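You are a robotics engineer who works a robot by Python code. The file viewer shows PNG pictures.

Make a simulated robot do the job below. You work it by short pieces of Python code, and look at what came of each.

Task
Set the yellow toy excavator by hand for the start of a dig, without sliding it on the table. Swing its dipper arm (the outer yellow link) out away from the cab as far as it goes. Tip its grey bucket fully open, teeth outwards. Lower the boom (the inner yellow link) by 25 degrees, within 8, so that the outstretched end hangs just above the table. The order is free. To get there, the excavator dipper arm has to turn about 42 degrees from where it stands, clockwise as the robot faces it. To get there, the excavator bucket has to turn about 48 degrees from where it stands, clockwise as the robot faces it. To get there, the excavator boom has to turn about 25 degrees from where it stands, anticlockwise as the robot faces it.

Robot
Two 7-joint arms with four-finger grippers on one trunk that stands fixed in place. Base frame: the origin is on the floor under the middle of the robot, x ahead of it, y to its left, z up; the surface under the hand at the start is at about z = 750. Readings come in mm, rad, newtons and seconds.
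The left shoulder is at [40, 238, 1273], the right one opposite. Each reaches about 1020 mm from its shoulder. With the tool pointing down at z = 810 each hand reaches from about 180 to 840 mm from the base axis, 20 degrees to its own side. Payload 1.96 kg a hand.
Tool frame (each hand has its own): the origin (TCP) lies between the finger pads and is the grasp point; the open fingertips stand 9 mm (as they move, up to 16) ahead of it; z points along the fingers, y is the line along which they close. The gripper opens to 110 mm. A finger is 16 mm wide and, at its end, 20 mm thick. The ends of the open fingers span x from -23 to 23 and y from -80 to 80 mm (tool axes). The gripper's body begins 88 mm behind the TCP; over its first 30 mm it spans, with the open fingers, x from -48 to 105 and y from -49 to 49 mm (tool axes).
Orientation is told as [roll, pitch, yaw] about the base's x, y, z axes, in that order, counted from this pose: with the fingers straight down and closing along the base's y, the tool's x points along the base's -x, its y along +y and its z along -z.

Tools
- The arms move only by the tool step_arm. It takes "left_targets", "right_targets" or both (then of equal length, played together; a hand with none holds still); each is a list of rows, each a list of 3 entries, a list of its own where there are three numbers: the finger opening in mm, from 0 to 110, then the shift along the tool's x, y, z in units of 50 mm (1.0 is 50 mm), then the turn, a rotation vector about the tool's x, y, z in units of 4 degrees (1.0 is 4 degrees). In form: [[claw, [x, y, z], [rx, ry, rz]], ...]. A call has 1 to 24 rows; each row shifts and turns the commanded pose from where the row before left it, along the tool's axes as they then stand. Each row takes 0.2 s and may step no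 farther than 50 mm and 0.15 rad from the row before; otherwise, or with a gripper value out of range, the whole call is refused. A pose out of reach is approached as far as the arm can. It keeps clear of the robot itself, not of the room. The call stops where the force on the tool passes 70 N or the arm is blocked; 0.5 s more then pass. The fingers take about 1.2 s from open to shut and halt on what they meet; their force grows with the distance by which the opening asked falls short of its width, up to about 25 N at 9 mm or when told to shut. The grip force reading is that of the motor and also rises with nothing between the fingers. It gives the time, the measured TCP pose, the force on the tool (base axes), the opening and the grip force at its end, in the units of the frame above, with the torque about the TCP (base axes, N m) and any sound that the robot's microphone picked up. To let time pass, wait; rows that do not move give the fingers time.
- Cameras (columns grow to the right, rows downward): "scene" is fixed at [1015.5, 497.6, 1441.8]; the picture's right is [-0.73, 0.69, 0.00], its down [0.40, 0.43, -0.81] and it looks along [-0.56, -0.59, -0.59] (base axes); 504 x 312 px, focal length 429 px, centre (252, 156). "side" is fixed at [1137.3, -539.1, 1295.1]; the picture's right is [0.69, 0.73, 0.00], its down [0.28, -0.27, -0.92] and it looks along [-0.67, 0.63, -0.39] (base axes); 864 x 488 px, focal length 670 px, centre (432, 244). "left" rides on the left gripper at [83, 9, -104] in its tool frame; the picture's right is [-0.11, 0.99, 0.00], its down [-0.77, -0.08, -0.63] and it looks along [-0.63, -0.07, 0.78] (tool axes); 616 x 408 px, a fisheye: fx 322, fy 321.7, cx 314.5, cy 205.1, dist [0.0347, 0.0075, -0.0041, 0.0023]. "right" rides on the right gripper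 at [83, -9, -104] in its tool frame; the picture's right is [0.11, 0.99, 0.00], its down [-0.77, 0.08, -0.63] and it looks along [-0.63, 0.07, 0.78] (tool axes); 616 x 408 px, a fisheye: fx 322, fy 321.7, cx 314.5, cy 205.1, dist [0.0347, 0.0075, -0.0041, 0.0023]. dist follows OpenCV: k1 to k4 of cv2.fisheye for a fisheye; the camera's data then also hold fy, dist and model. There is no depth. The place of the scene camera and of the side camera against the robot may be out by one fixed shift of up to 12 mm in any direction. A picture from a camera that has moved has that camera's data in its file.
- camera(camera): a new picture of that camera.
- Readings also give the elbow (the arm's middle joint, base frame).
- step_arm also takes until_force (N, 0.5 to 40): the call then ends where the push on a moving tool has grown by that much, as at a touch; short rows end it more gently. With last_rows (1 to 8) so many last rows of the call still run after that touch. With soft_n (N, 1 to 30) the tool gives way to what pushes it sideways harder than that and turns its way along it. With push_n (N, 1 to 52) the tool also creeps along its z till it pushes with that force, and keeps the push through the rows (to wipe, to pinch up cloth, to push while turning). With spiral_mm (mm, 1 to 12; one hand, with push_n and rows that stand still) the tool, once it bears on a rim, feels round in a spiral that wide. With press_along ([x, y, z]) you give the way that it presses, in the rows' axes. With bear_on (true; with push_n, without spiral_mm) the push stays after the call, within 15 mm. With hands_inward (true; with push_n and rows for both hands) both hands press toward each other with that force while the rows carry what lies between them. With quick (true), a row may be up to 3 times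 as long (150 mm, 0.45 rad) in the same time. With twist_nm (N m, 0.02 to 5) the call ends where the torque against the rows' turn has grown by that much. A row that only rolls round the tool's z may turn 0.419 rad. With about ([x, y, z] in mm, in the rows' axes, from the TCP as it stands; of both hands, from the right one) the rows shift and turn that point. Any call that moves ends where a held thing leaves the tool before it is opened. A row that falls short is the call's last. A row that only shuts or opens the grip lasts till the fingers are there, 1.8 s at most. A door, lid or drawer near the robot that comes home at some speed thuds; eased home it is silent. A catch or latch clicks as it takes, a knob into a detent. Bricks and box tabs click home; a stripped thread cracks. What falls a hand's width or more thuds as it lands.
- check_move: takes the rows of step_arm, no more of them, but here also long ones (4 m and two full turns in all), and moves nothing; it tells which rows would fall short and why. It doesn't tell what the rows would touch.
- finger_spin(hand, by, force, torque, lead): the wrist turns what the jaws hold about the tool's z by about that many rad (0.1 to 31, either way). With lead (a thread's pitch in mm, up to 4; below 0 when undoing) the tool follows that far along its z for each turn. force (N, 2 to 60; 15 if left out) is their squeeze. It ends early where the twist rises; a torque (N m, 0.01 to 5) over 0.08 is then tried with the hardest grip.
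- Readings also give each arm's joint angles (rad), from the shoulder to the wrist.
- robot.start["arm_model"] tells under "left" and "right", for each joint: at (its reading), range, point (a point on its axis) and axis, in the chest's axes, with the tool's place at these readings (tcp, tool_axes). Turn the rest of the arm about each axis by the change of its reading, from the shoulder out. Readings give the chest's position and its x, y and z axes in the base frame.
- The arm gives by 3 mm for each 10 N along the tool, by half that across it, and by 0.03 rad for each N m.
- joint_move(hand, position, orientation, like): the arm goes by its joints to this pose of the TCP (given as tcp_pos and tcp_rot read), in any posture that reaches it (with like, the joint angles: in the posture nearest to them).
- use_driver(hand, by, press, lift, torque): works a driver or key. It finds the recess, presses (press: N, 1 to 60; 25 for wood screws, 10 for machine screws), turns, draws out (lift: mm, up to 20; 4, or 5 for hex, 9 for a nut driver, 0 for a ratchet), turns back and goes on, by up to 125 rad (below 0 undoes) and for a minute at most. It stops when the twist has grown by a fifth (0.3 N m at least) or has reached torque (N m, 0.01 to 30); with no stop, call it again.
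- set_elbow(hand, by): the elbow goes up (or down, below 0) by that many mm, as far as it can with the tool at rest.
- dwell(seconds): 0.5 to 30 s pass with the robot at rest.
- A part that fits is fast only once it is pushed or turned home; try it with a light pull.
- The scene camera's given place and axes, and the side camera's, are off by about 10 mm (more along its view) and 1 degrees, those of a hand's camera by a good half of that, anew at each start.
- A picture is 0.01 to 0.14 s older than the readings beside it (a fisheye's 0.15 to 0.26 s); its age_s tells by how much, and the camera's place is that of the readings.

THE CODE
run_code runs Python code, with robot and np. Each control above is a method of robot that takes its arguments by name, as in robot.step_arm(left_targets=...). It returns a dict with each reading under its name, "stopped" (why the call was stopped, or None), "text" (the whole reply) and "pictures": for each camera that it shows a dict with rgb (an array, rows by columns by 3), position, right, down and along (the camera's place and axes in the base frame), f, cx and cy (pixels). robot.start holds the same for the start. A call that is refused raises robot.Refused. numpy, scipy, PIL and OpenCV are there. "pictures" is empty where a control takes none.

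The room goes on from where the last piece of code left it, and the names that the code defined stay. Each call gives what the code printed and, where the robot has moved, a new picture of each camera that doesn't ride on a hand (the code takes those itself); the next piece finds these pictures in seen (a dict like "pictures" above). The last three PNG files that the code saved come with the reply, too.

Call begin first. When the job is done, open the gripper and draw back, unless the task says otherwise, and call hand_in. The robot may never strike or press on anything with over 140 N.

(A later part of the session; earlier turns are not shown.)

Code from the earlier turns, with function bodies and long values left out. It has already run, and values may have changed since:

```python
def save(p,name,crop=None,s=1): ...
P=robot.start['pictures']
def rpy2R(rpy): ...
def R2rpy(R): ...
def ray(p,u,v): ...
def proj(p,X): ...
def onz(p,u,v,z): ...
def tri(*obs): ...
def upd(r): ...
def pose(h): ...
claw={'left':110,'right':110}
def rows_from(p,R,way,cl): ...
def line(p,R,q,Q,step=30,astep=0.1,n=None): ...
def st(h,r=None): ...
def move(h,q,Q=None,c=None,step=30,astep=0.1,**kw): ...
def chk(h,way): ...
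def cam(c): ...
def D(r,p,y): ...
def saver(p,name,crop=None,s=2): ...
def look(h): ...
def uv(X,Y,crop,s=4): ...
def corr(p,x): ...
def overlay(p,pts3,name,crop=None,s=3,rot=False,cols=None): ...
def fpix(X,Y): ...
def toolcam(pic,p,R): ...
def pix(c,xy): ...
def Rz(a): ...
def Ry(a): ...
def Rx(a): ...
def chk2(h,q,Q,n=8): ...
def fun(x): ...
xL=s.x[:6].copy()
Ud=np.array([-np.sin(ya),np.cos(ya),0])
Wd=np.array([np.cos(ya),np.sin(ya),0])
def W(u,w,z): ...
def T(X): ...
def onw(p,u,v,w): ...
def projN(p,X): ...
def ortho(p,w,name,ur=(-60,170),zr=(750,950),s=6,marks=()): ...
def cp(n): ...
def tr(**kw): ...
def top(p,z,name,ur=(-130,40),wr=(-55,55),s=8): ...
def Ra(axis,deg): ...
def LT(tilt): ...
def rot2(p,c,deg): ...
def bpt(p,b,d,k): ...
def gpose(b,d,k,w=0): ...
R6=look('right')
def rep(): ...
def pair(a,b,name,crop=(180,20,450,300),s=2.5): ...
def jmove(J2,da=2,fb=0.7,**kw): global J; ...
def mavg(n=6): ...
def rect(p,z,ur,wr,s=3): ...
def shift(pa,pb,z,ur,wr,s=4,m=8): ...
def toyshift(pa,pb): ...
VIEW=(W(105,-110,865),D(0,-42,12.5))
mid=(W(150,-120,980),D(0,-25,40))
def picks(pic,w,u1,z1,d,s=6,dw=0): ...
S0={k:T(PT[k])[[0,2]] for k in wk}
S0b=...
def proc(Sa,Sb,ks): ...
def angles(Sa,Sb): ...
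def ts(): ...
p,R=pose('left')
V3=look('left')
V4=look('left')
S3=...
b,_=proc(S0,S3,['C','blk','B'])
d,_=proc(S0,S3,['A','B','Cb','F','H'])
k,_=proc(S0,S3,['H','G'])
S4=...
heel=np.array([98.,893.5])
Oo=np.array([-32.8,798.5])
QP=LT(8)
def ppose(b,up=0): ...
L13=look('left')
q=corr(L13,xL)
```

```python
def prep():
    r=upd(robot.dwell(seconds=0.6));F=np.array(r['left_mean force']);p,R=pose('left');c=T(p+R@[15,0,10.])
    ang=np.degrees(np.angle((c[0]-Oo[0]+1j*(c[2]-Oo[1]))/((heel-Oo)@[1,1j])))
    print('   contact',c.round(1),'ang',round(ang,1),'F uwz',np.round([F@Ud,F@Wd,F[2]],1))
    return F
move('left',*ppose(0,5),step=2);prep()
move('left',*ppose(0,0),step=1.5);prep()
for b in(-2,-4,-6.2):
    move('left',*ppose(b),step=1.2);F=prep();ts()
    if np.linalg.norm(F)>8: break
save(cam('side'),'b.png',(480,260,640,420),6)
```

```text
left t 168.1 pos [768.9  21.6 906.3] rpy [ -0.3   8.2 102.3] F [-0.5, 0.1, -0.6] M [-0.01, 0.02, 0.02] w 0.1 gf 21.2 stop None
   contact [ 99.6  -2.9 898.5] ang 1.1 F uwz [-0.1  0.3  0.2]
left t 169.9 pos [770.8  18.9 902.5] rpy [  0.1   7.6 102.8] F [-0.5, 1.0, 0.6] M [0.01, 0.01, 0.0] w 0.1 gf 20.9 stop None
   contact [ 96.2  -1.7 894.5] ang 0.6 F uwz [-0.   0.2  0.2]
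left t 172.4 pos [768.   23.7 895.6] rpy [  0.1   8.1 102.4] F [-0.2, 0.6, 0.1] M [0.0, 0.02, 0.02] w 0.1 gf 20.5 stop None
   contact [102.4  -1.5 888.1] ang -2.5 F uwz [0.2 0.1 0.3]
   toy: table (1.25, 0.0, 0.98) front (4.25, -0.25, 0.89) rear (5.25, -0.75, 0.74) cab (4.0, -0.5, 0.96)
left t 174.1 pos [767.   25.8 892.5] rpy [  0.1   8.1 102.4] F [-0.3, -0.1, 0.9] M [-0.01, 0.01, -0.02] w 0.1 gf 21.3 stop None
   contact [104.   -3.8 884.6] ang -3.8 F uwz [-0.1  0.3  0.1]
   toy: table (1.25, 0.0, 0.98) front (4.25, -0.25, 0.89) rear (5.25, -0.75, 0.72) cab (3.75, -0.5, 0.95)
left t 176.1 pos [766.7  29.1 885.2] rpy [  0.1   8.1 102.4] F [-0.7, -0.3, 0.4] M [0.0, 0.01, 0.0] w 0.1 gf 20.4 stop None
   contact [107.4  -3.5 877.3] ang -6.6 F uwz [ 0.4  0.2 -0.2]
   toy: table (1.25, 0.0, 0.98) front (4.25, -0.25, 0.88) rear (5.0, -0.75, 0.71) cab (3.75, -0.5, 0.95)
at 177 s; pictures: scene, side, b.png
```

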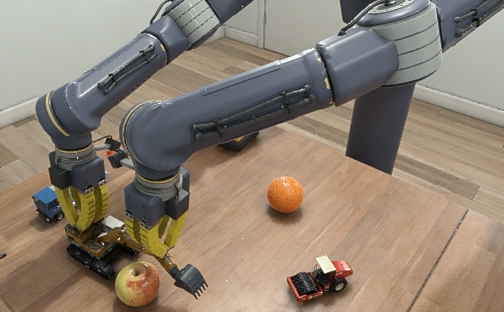

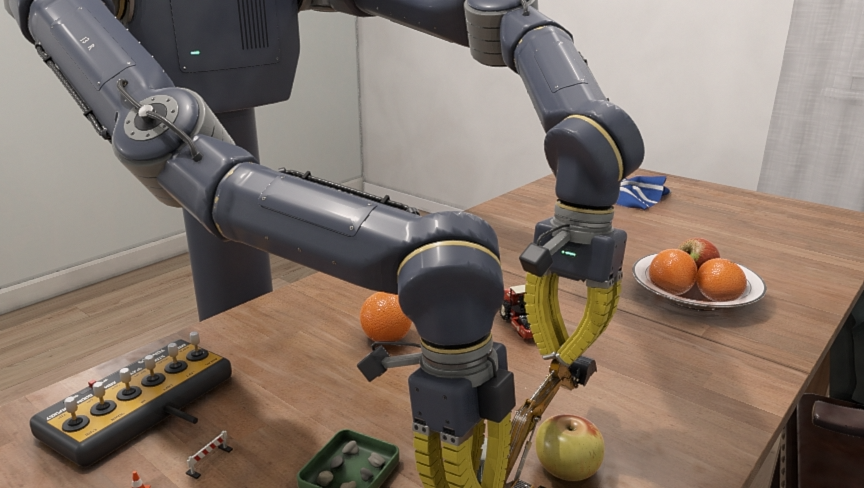

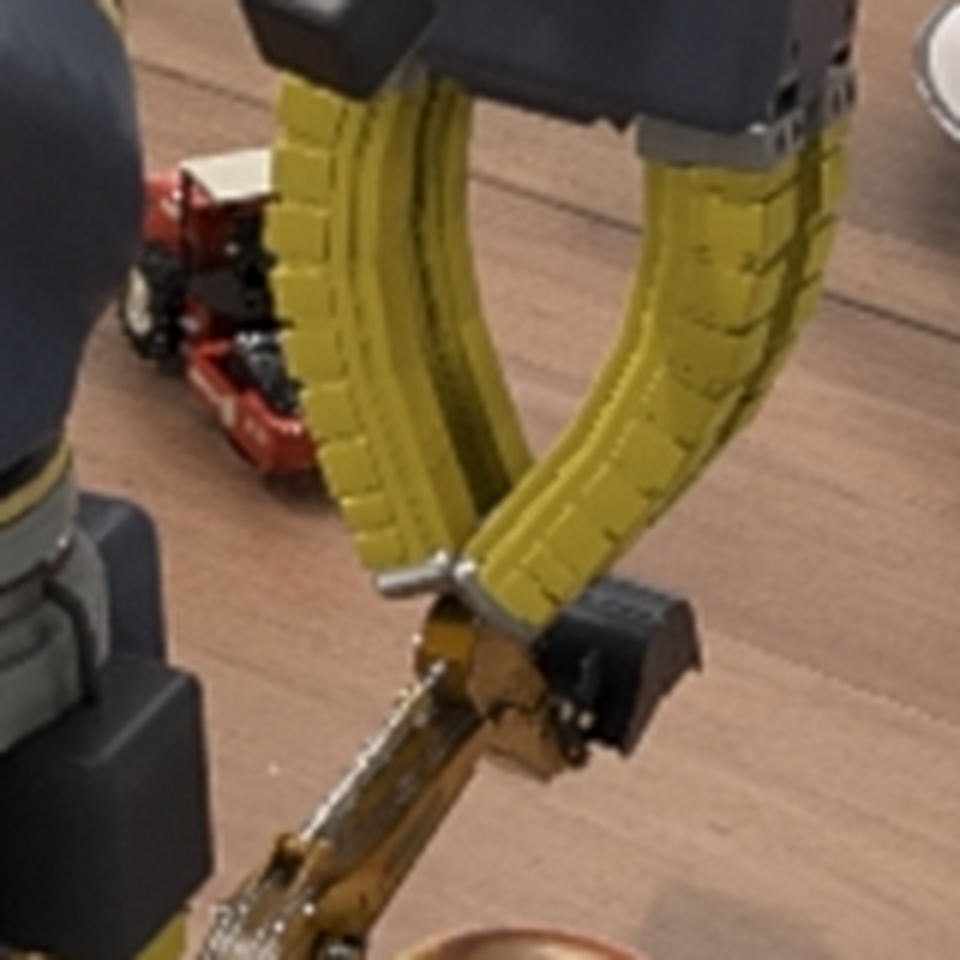

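```python
p,R=pose('left');move('left',p+[0,0,25],R,step=5)
move('left',W(160,-10,990),QP,step=20)
move('left',W(150,-120,990),mid[1],c=110)
move('left',W(128,-125,860),VIEW[1],step=20)
V5=look('left')
ortho(corr(V5,xL),-8,'a.png',(-30,230),(750,910),6)
```

```text
left t 178.2 pos [766.5  29.9 911.7] rpy [  0.1   8.1 102.4] F [0.9, -0.2, -0.3] M [-0.01, -0.03, 0.0] w 0.1 gf 21.1 stop None
left t 179.7 pos [752.2  62.9 988.7] rpy [  0.1   8.1 102.4] F [0.6, -0.6, -0.4] M [0.03, -0.02, -0.03] w 0.1 gf 21.1 stop None
left t 182.6 pos [648.6  29.6 990. ] rpy [ -0.1 -25.2  40. ] F [0.2, -0.5, 0.2] M [0.01, -0.01, -0.01] w 109.8 gf 0.0 stop None
left t 184.5 pos [644.    6.2 860.2] rpy [ -0.1 -41.8  12.9] F [-0.2, 0.4, 0.6] M [0.0, -0.01, -0.04] w 109.8 gf 0.1 stop None
at 185 s; pictures: scene, side, a.png
```

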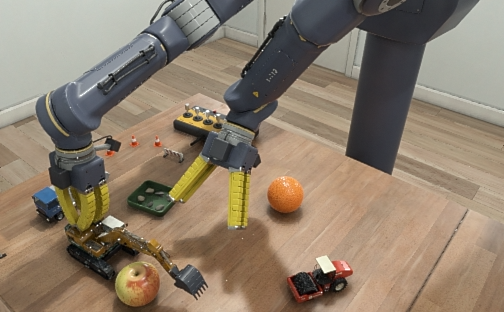

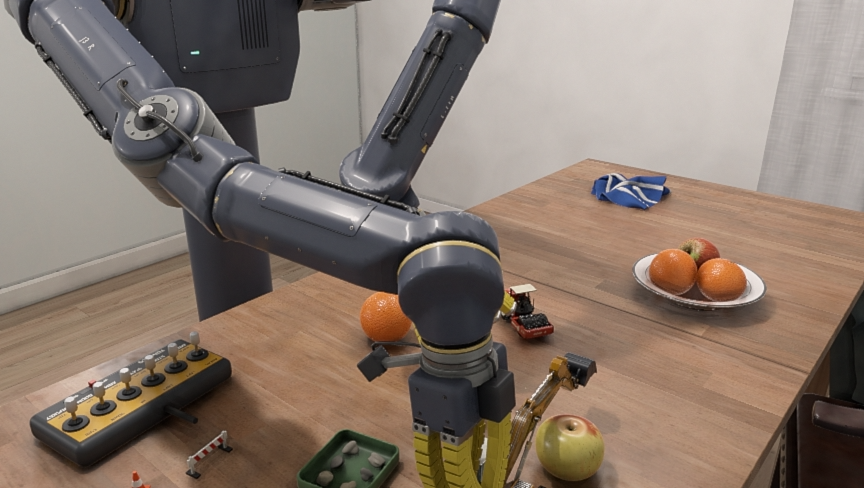

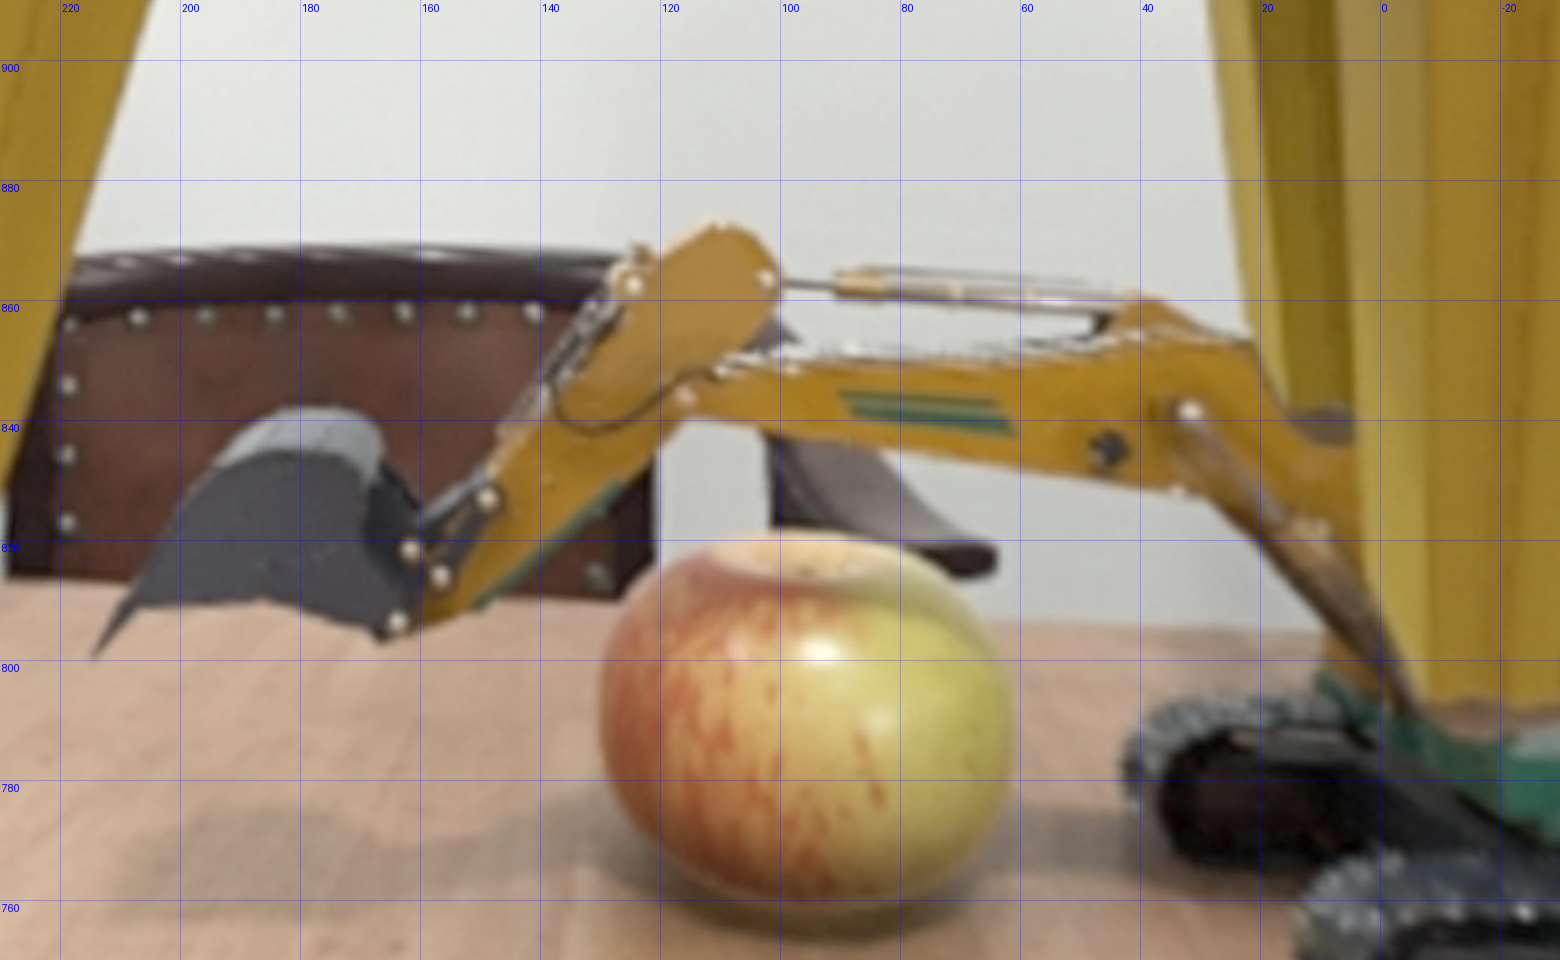

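```python
S5=picks(V5,-8,230,910,dict(A=(766,279),B=(686,397),Cb=(633,285),E=(487,498),F=(441,575),G=(411,549),H=(398,622),T=(93,658),blk=(1109,449),C=(1190,412)),dw=-1)
angles(S0,S5);angles(S0b,S5);angles(S4,S5);print(S5['T'],S5['H'])
p,R=pose('right')
move('right',p+[0,0,8],R,step=1.5)
move('right',p+[0,0,25],R,step=5)
upd(robot.dwell(seconds=0.5));R10=cam('right');toyshift(R6,R10)
move('right',W(-100,-15,940),R,step=15)
upd(robot.step_arm(right_targets=[[110,[0,0,0],[0,0,0]]]));claw['right']=110
upd(robot.dwell(seconds=8))
V6=cam('left');R11=cam('right')
ortho(corr(V6,xL),-8,'a.png',(-30,230),(750,910),6)
saver(R11,'b.png',(150,0,480,260),4)
```

```text
boom -27.7 dipper 48.1 bucket 52.9  scales 0.994 1.004 0.993
boom -27.5 dipper 48.3 bucket 52.3  scales 0.992 0.995 0.986
boom -8.3 dipper 0.6 bucket -0.7  scales 1.003 0.997 0.995
[212.469 802.854] [163.638 806.458]
right t 186.3 pos [ 808.2 -170.9  828.4] rpy [-0.1 -7.  12.3] F [0.0, 0.0, 0.8] M [-0.05, 0.0, -0.02] w 0.0 gf 19.4 stop None
right t 187.8 pos [ 807.5 -169.9  849.7] rpy [-0.1 -7.  12.3] F [0.1, 0.5, 0.0] M [0.0, 0.03, 0.03] w 0.0 gf 20.4 stop None
table (0.5, 1.5, 0.96) (0.25, 0.75, 0.51) track rear (4.25, 0.25, 0.68) track front (3.75, 0.75, 0.87) cab (3.75, 0.5, 0.96)
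right t 190.1 pos [ 806.  -191.7  941.1] rpy [-0.1 -7.2 12.3] F [0.0, -1.2, 0.1] M [-0.01, 0.01, 0.01] w 0.0 gf 20.8 stop None
at 199 s; pictures: scene, side, a.png, b.png
```

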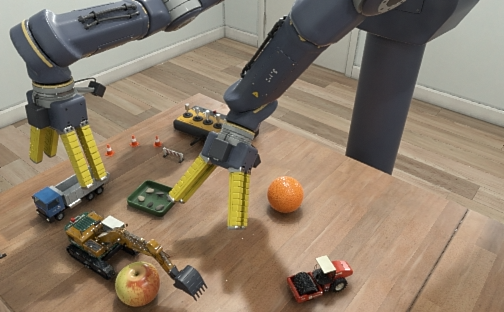

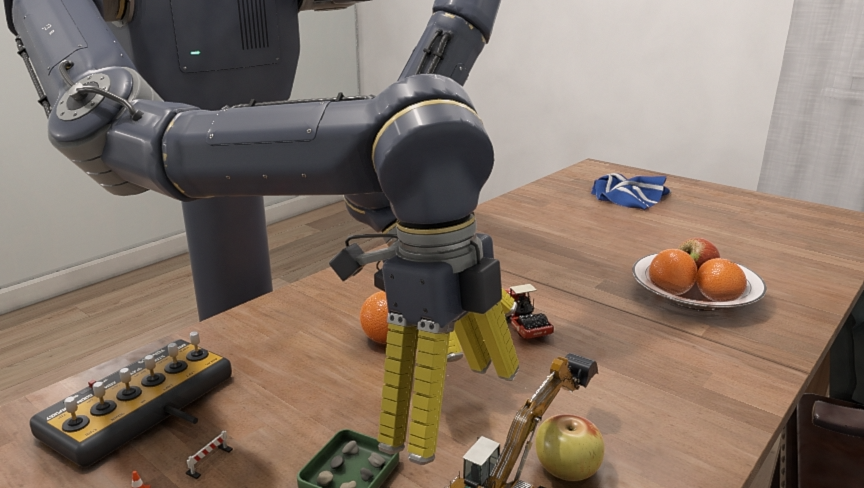

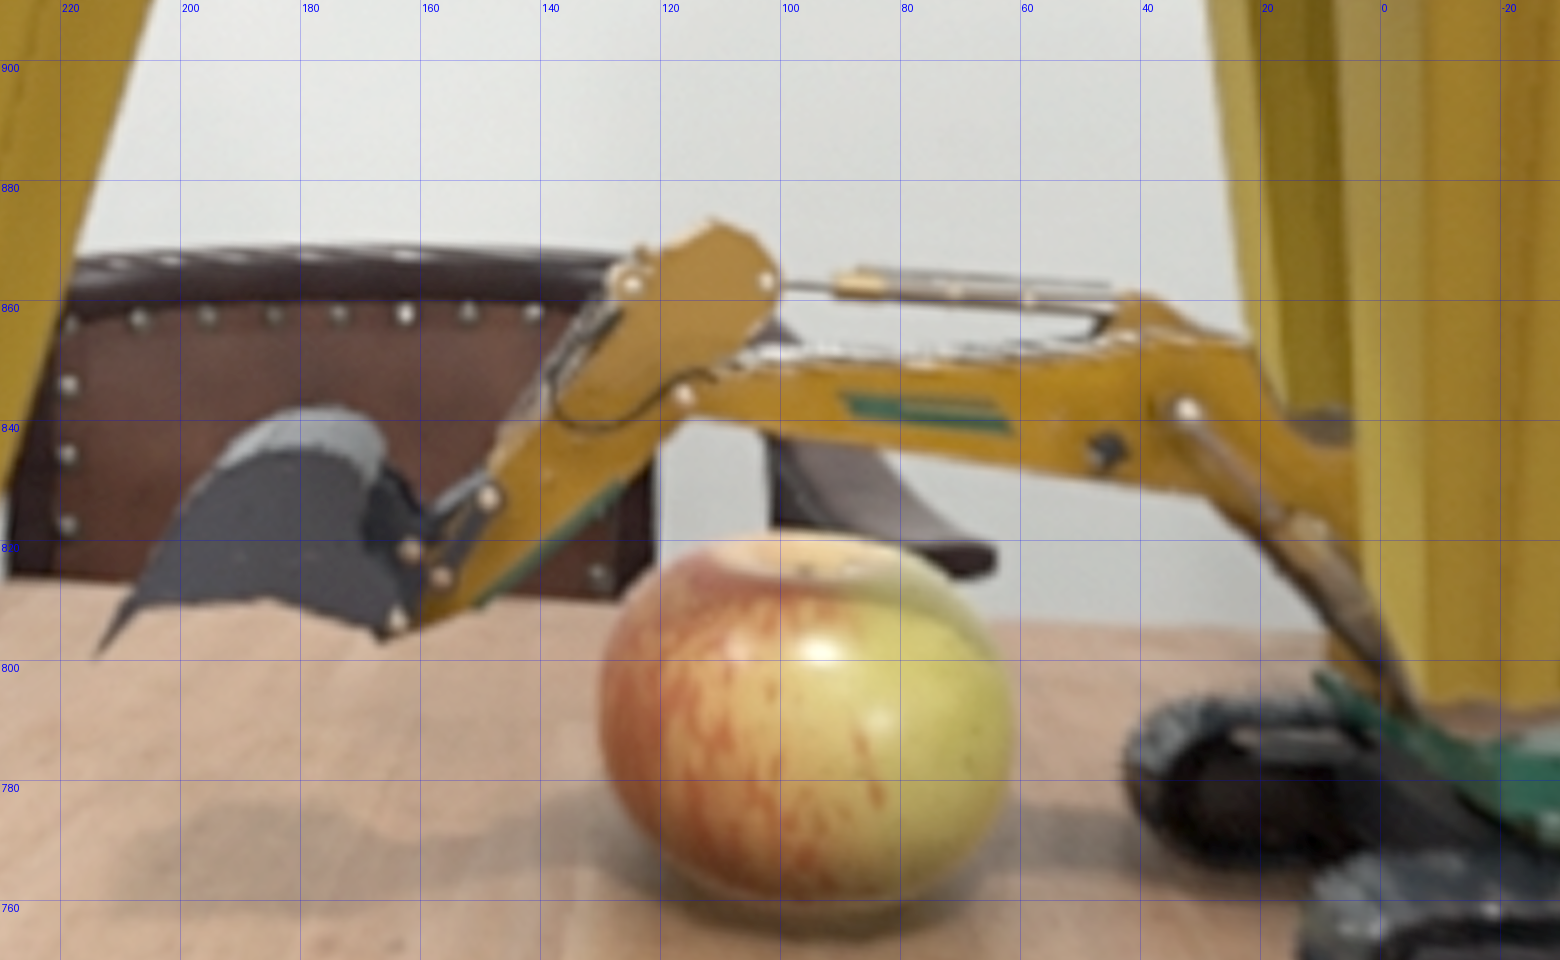

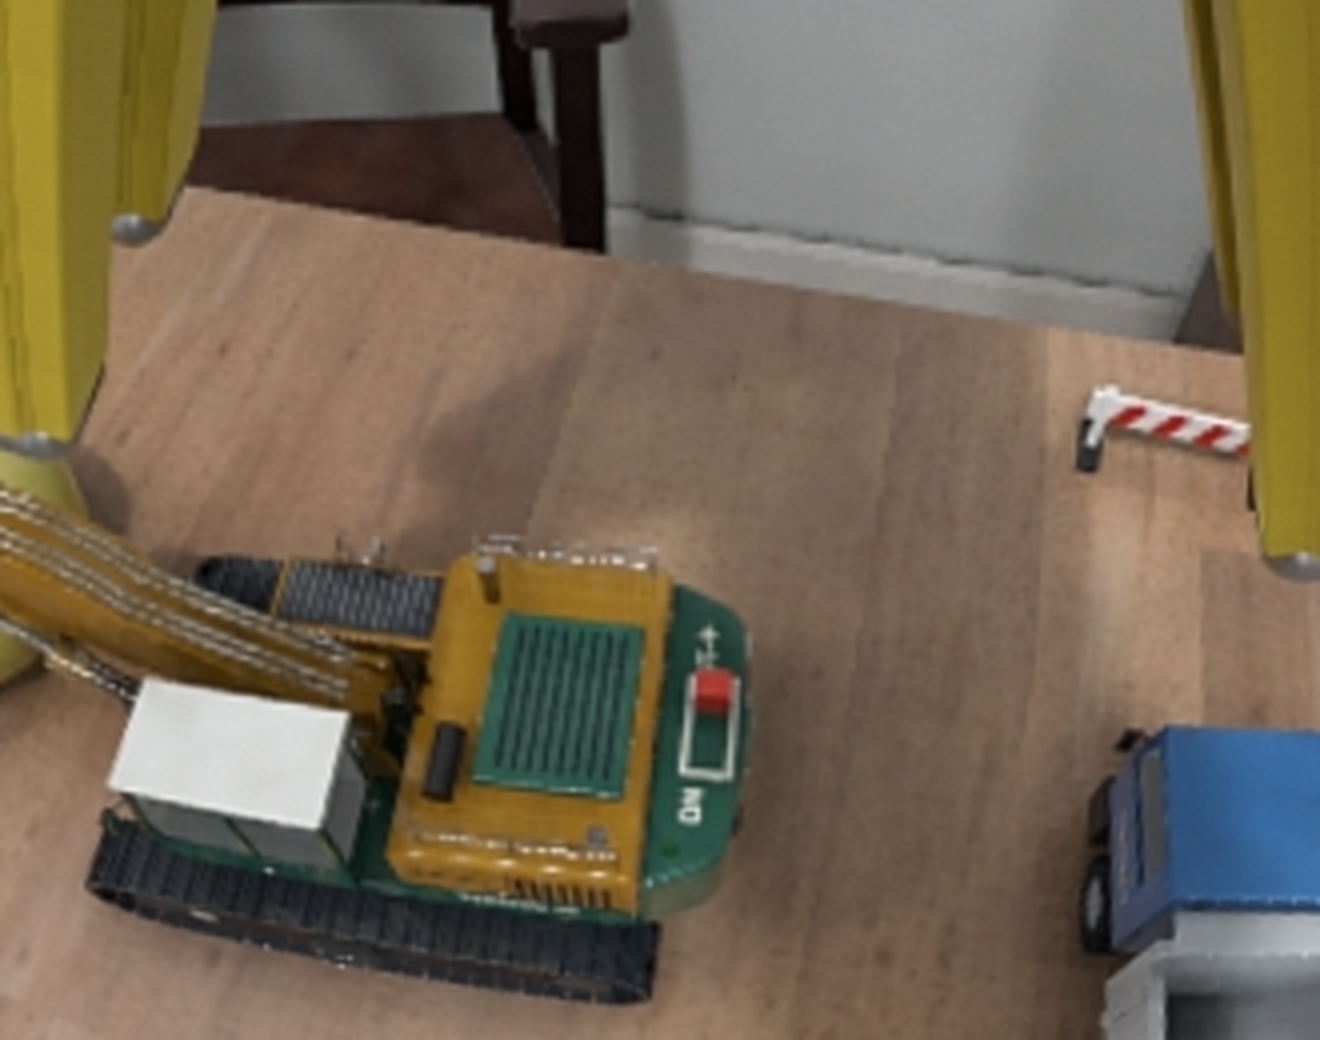

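```python
move('right',[720,-280,1080],D(0,0,0),step=25)
move('left',[600,60,1000],D(0,-25,5),step=25)
move('left',[520,230,1100],D(0,0,0),step=30)
upd(robot.dwell(seconds=2))
pair(P['scene'],cam('scene'),'a.png',(0,90,380,312),2.2)
```

```text
right t 201.3 pos [ 719.2 -280.2 1080.1] rpy [ 0.  -0.2  0.3] F [-0.1, 0.5, -0.1] M [-0.01, 0.03, 0.0] w 110.0 gf 0.1 stop None
left t 203.2 pos [ 599.9   59.5 1001.4] rpy [  0.2 -25.    4.8] F [-0.1, -0.1, -0.7] M [0.02, -0.01, -0.02] w 109.8 gf 0.0 stop None
left t 205.3 pos [ 519.8  227.9 1097.9] rpy [-0.1 -0.1 -0.1] F [0.1, 0.2, 0.0] M [0.02, 0.02, -0.02] w 109.8 gf 0.1 stop None
at 207 s; pictures: scene, side, a.png
```

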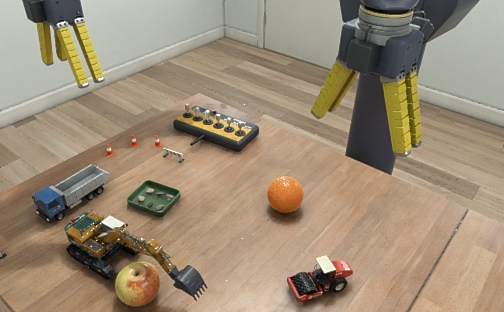

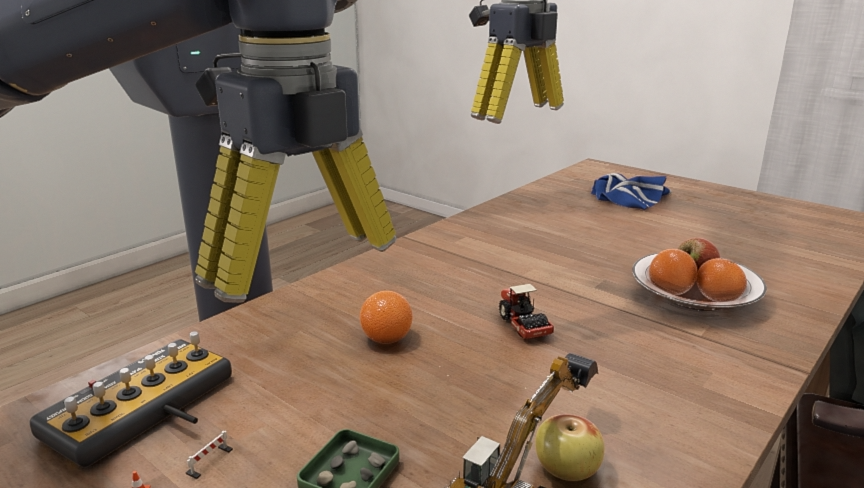

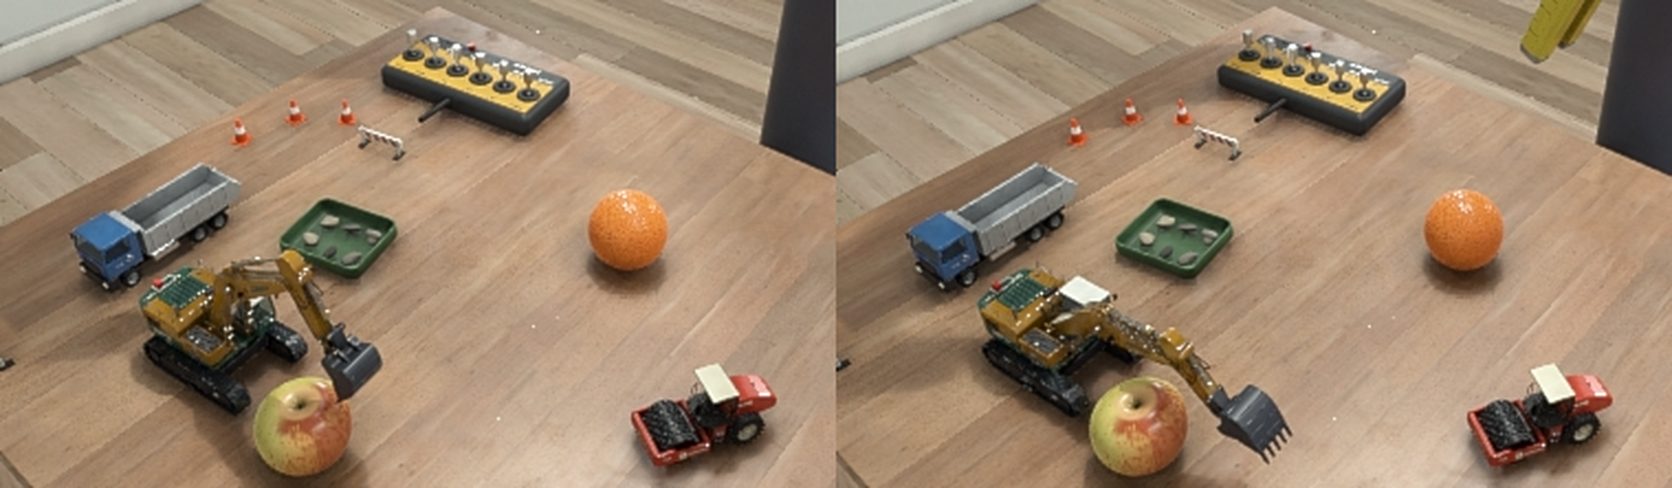

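Request:
hand_in()

```text
Handed in.
```

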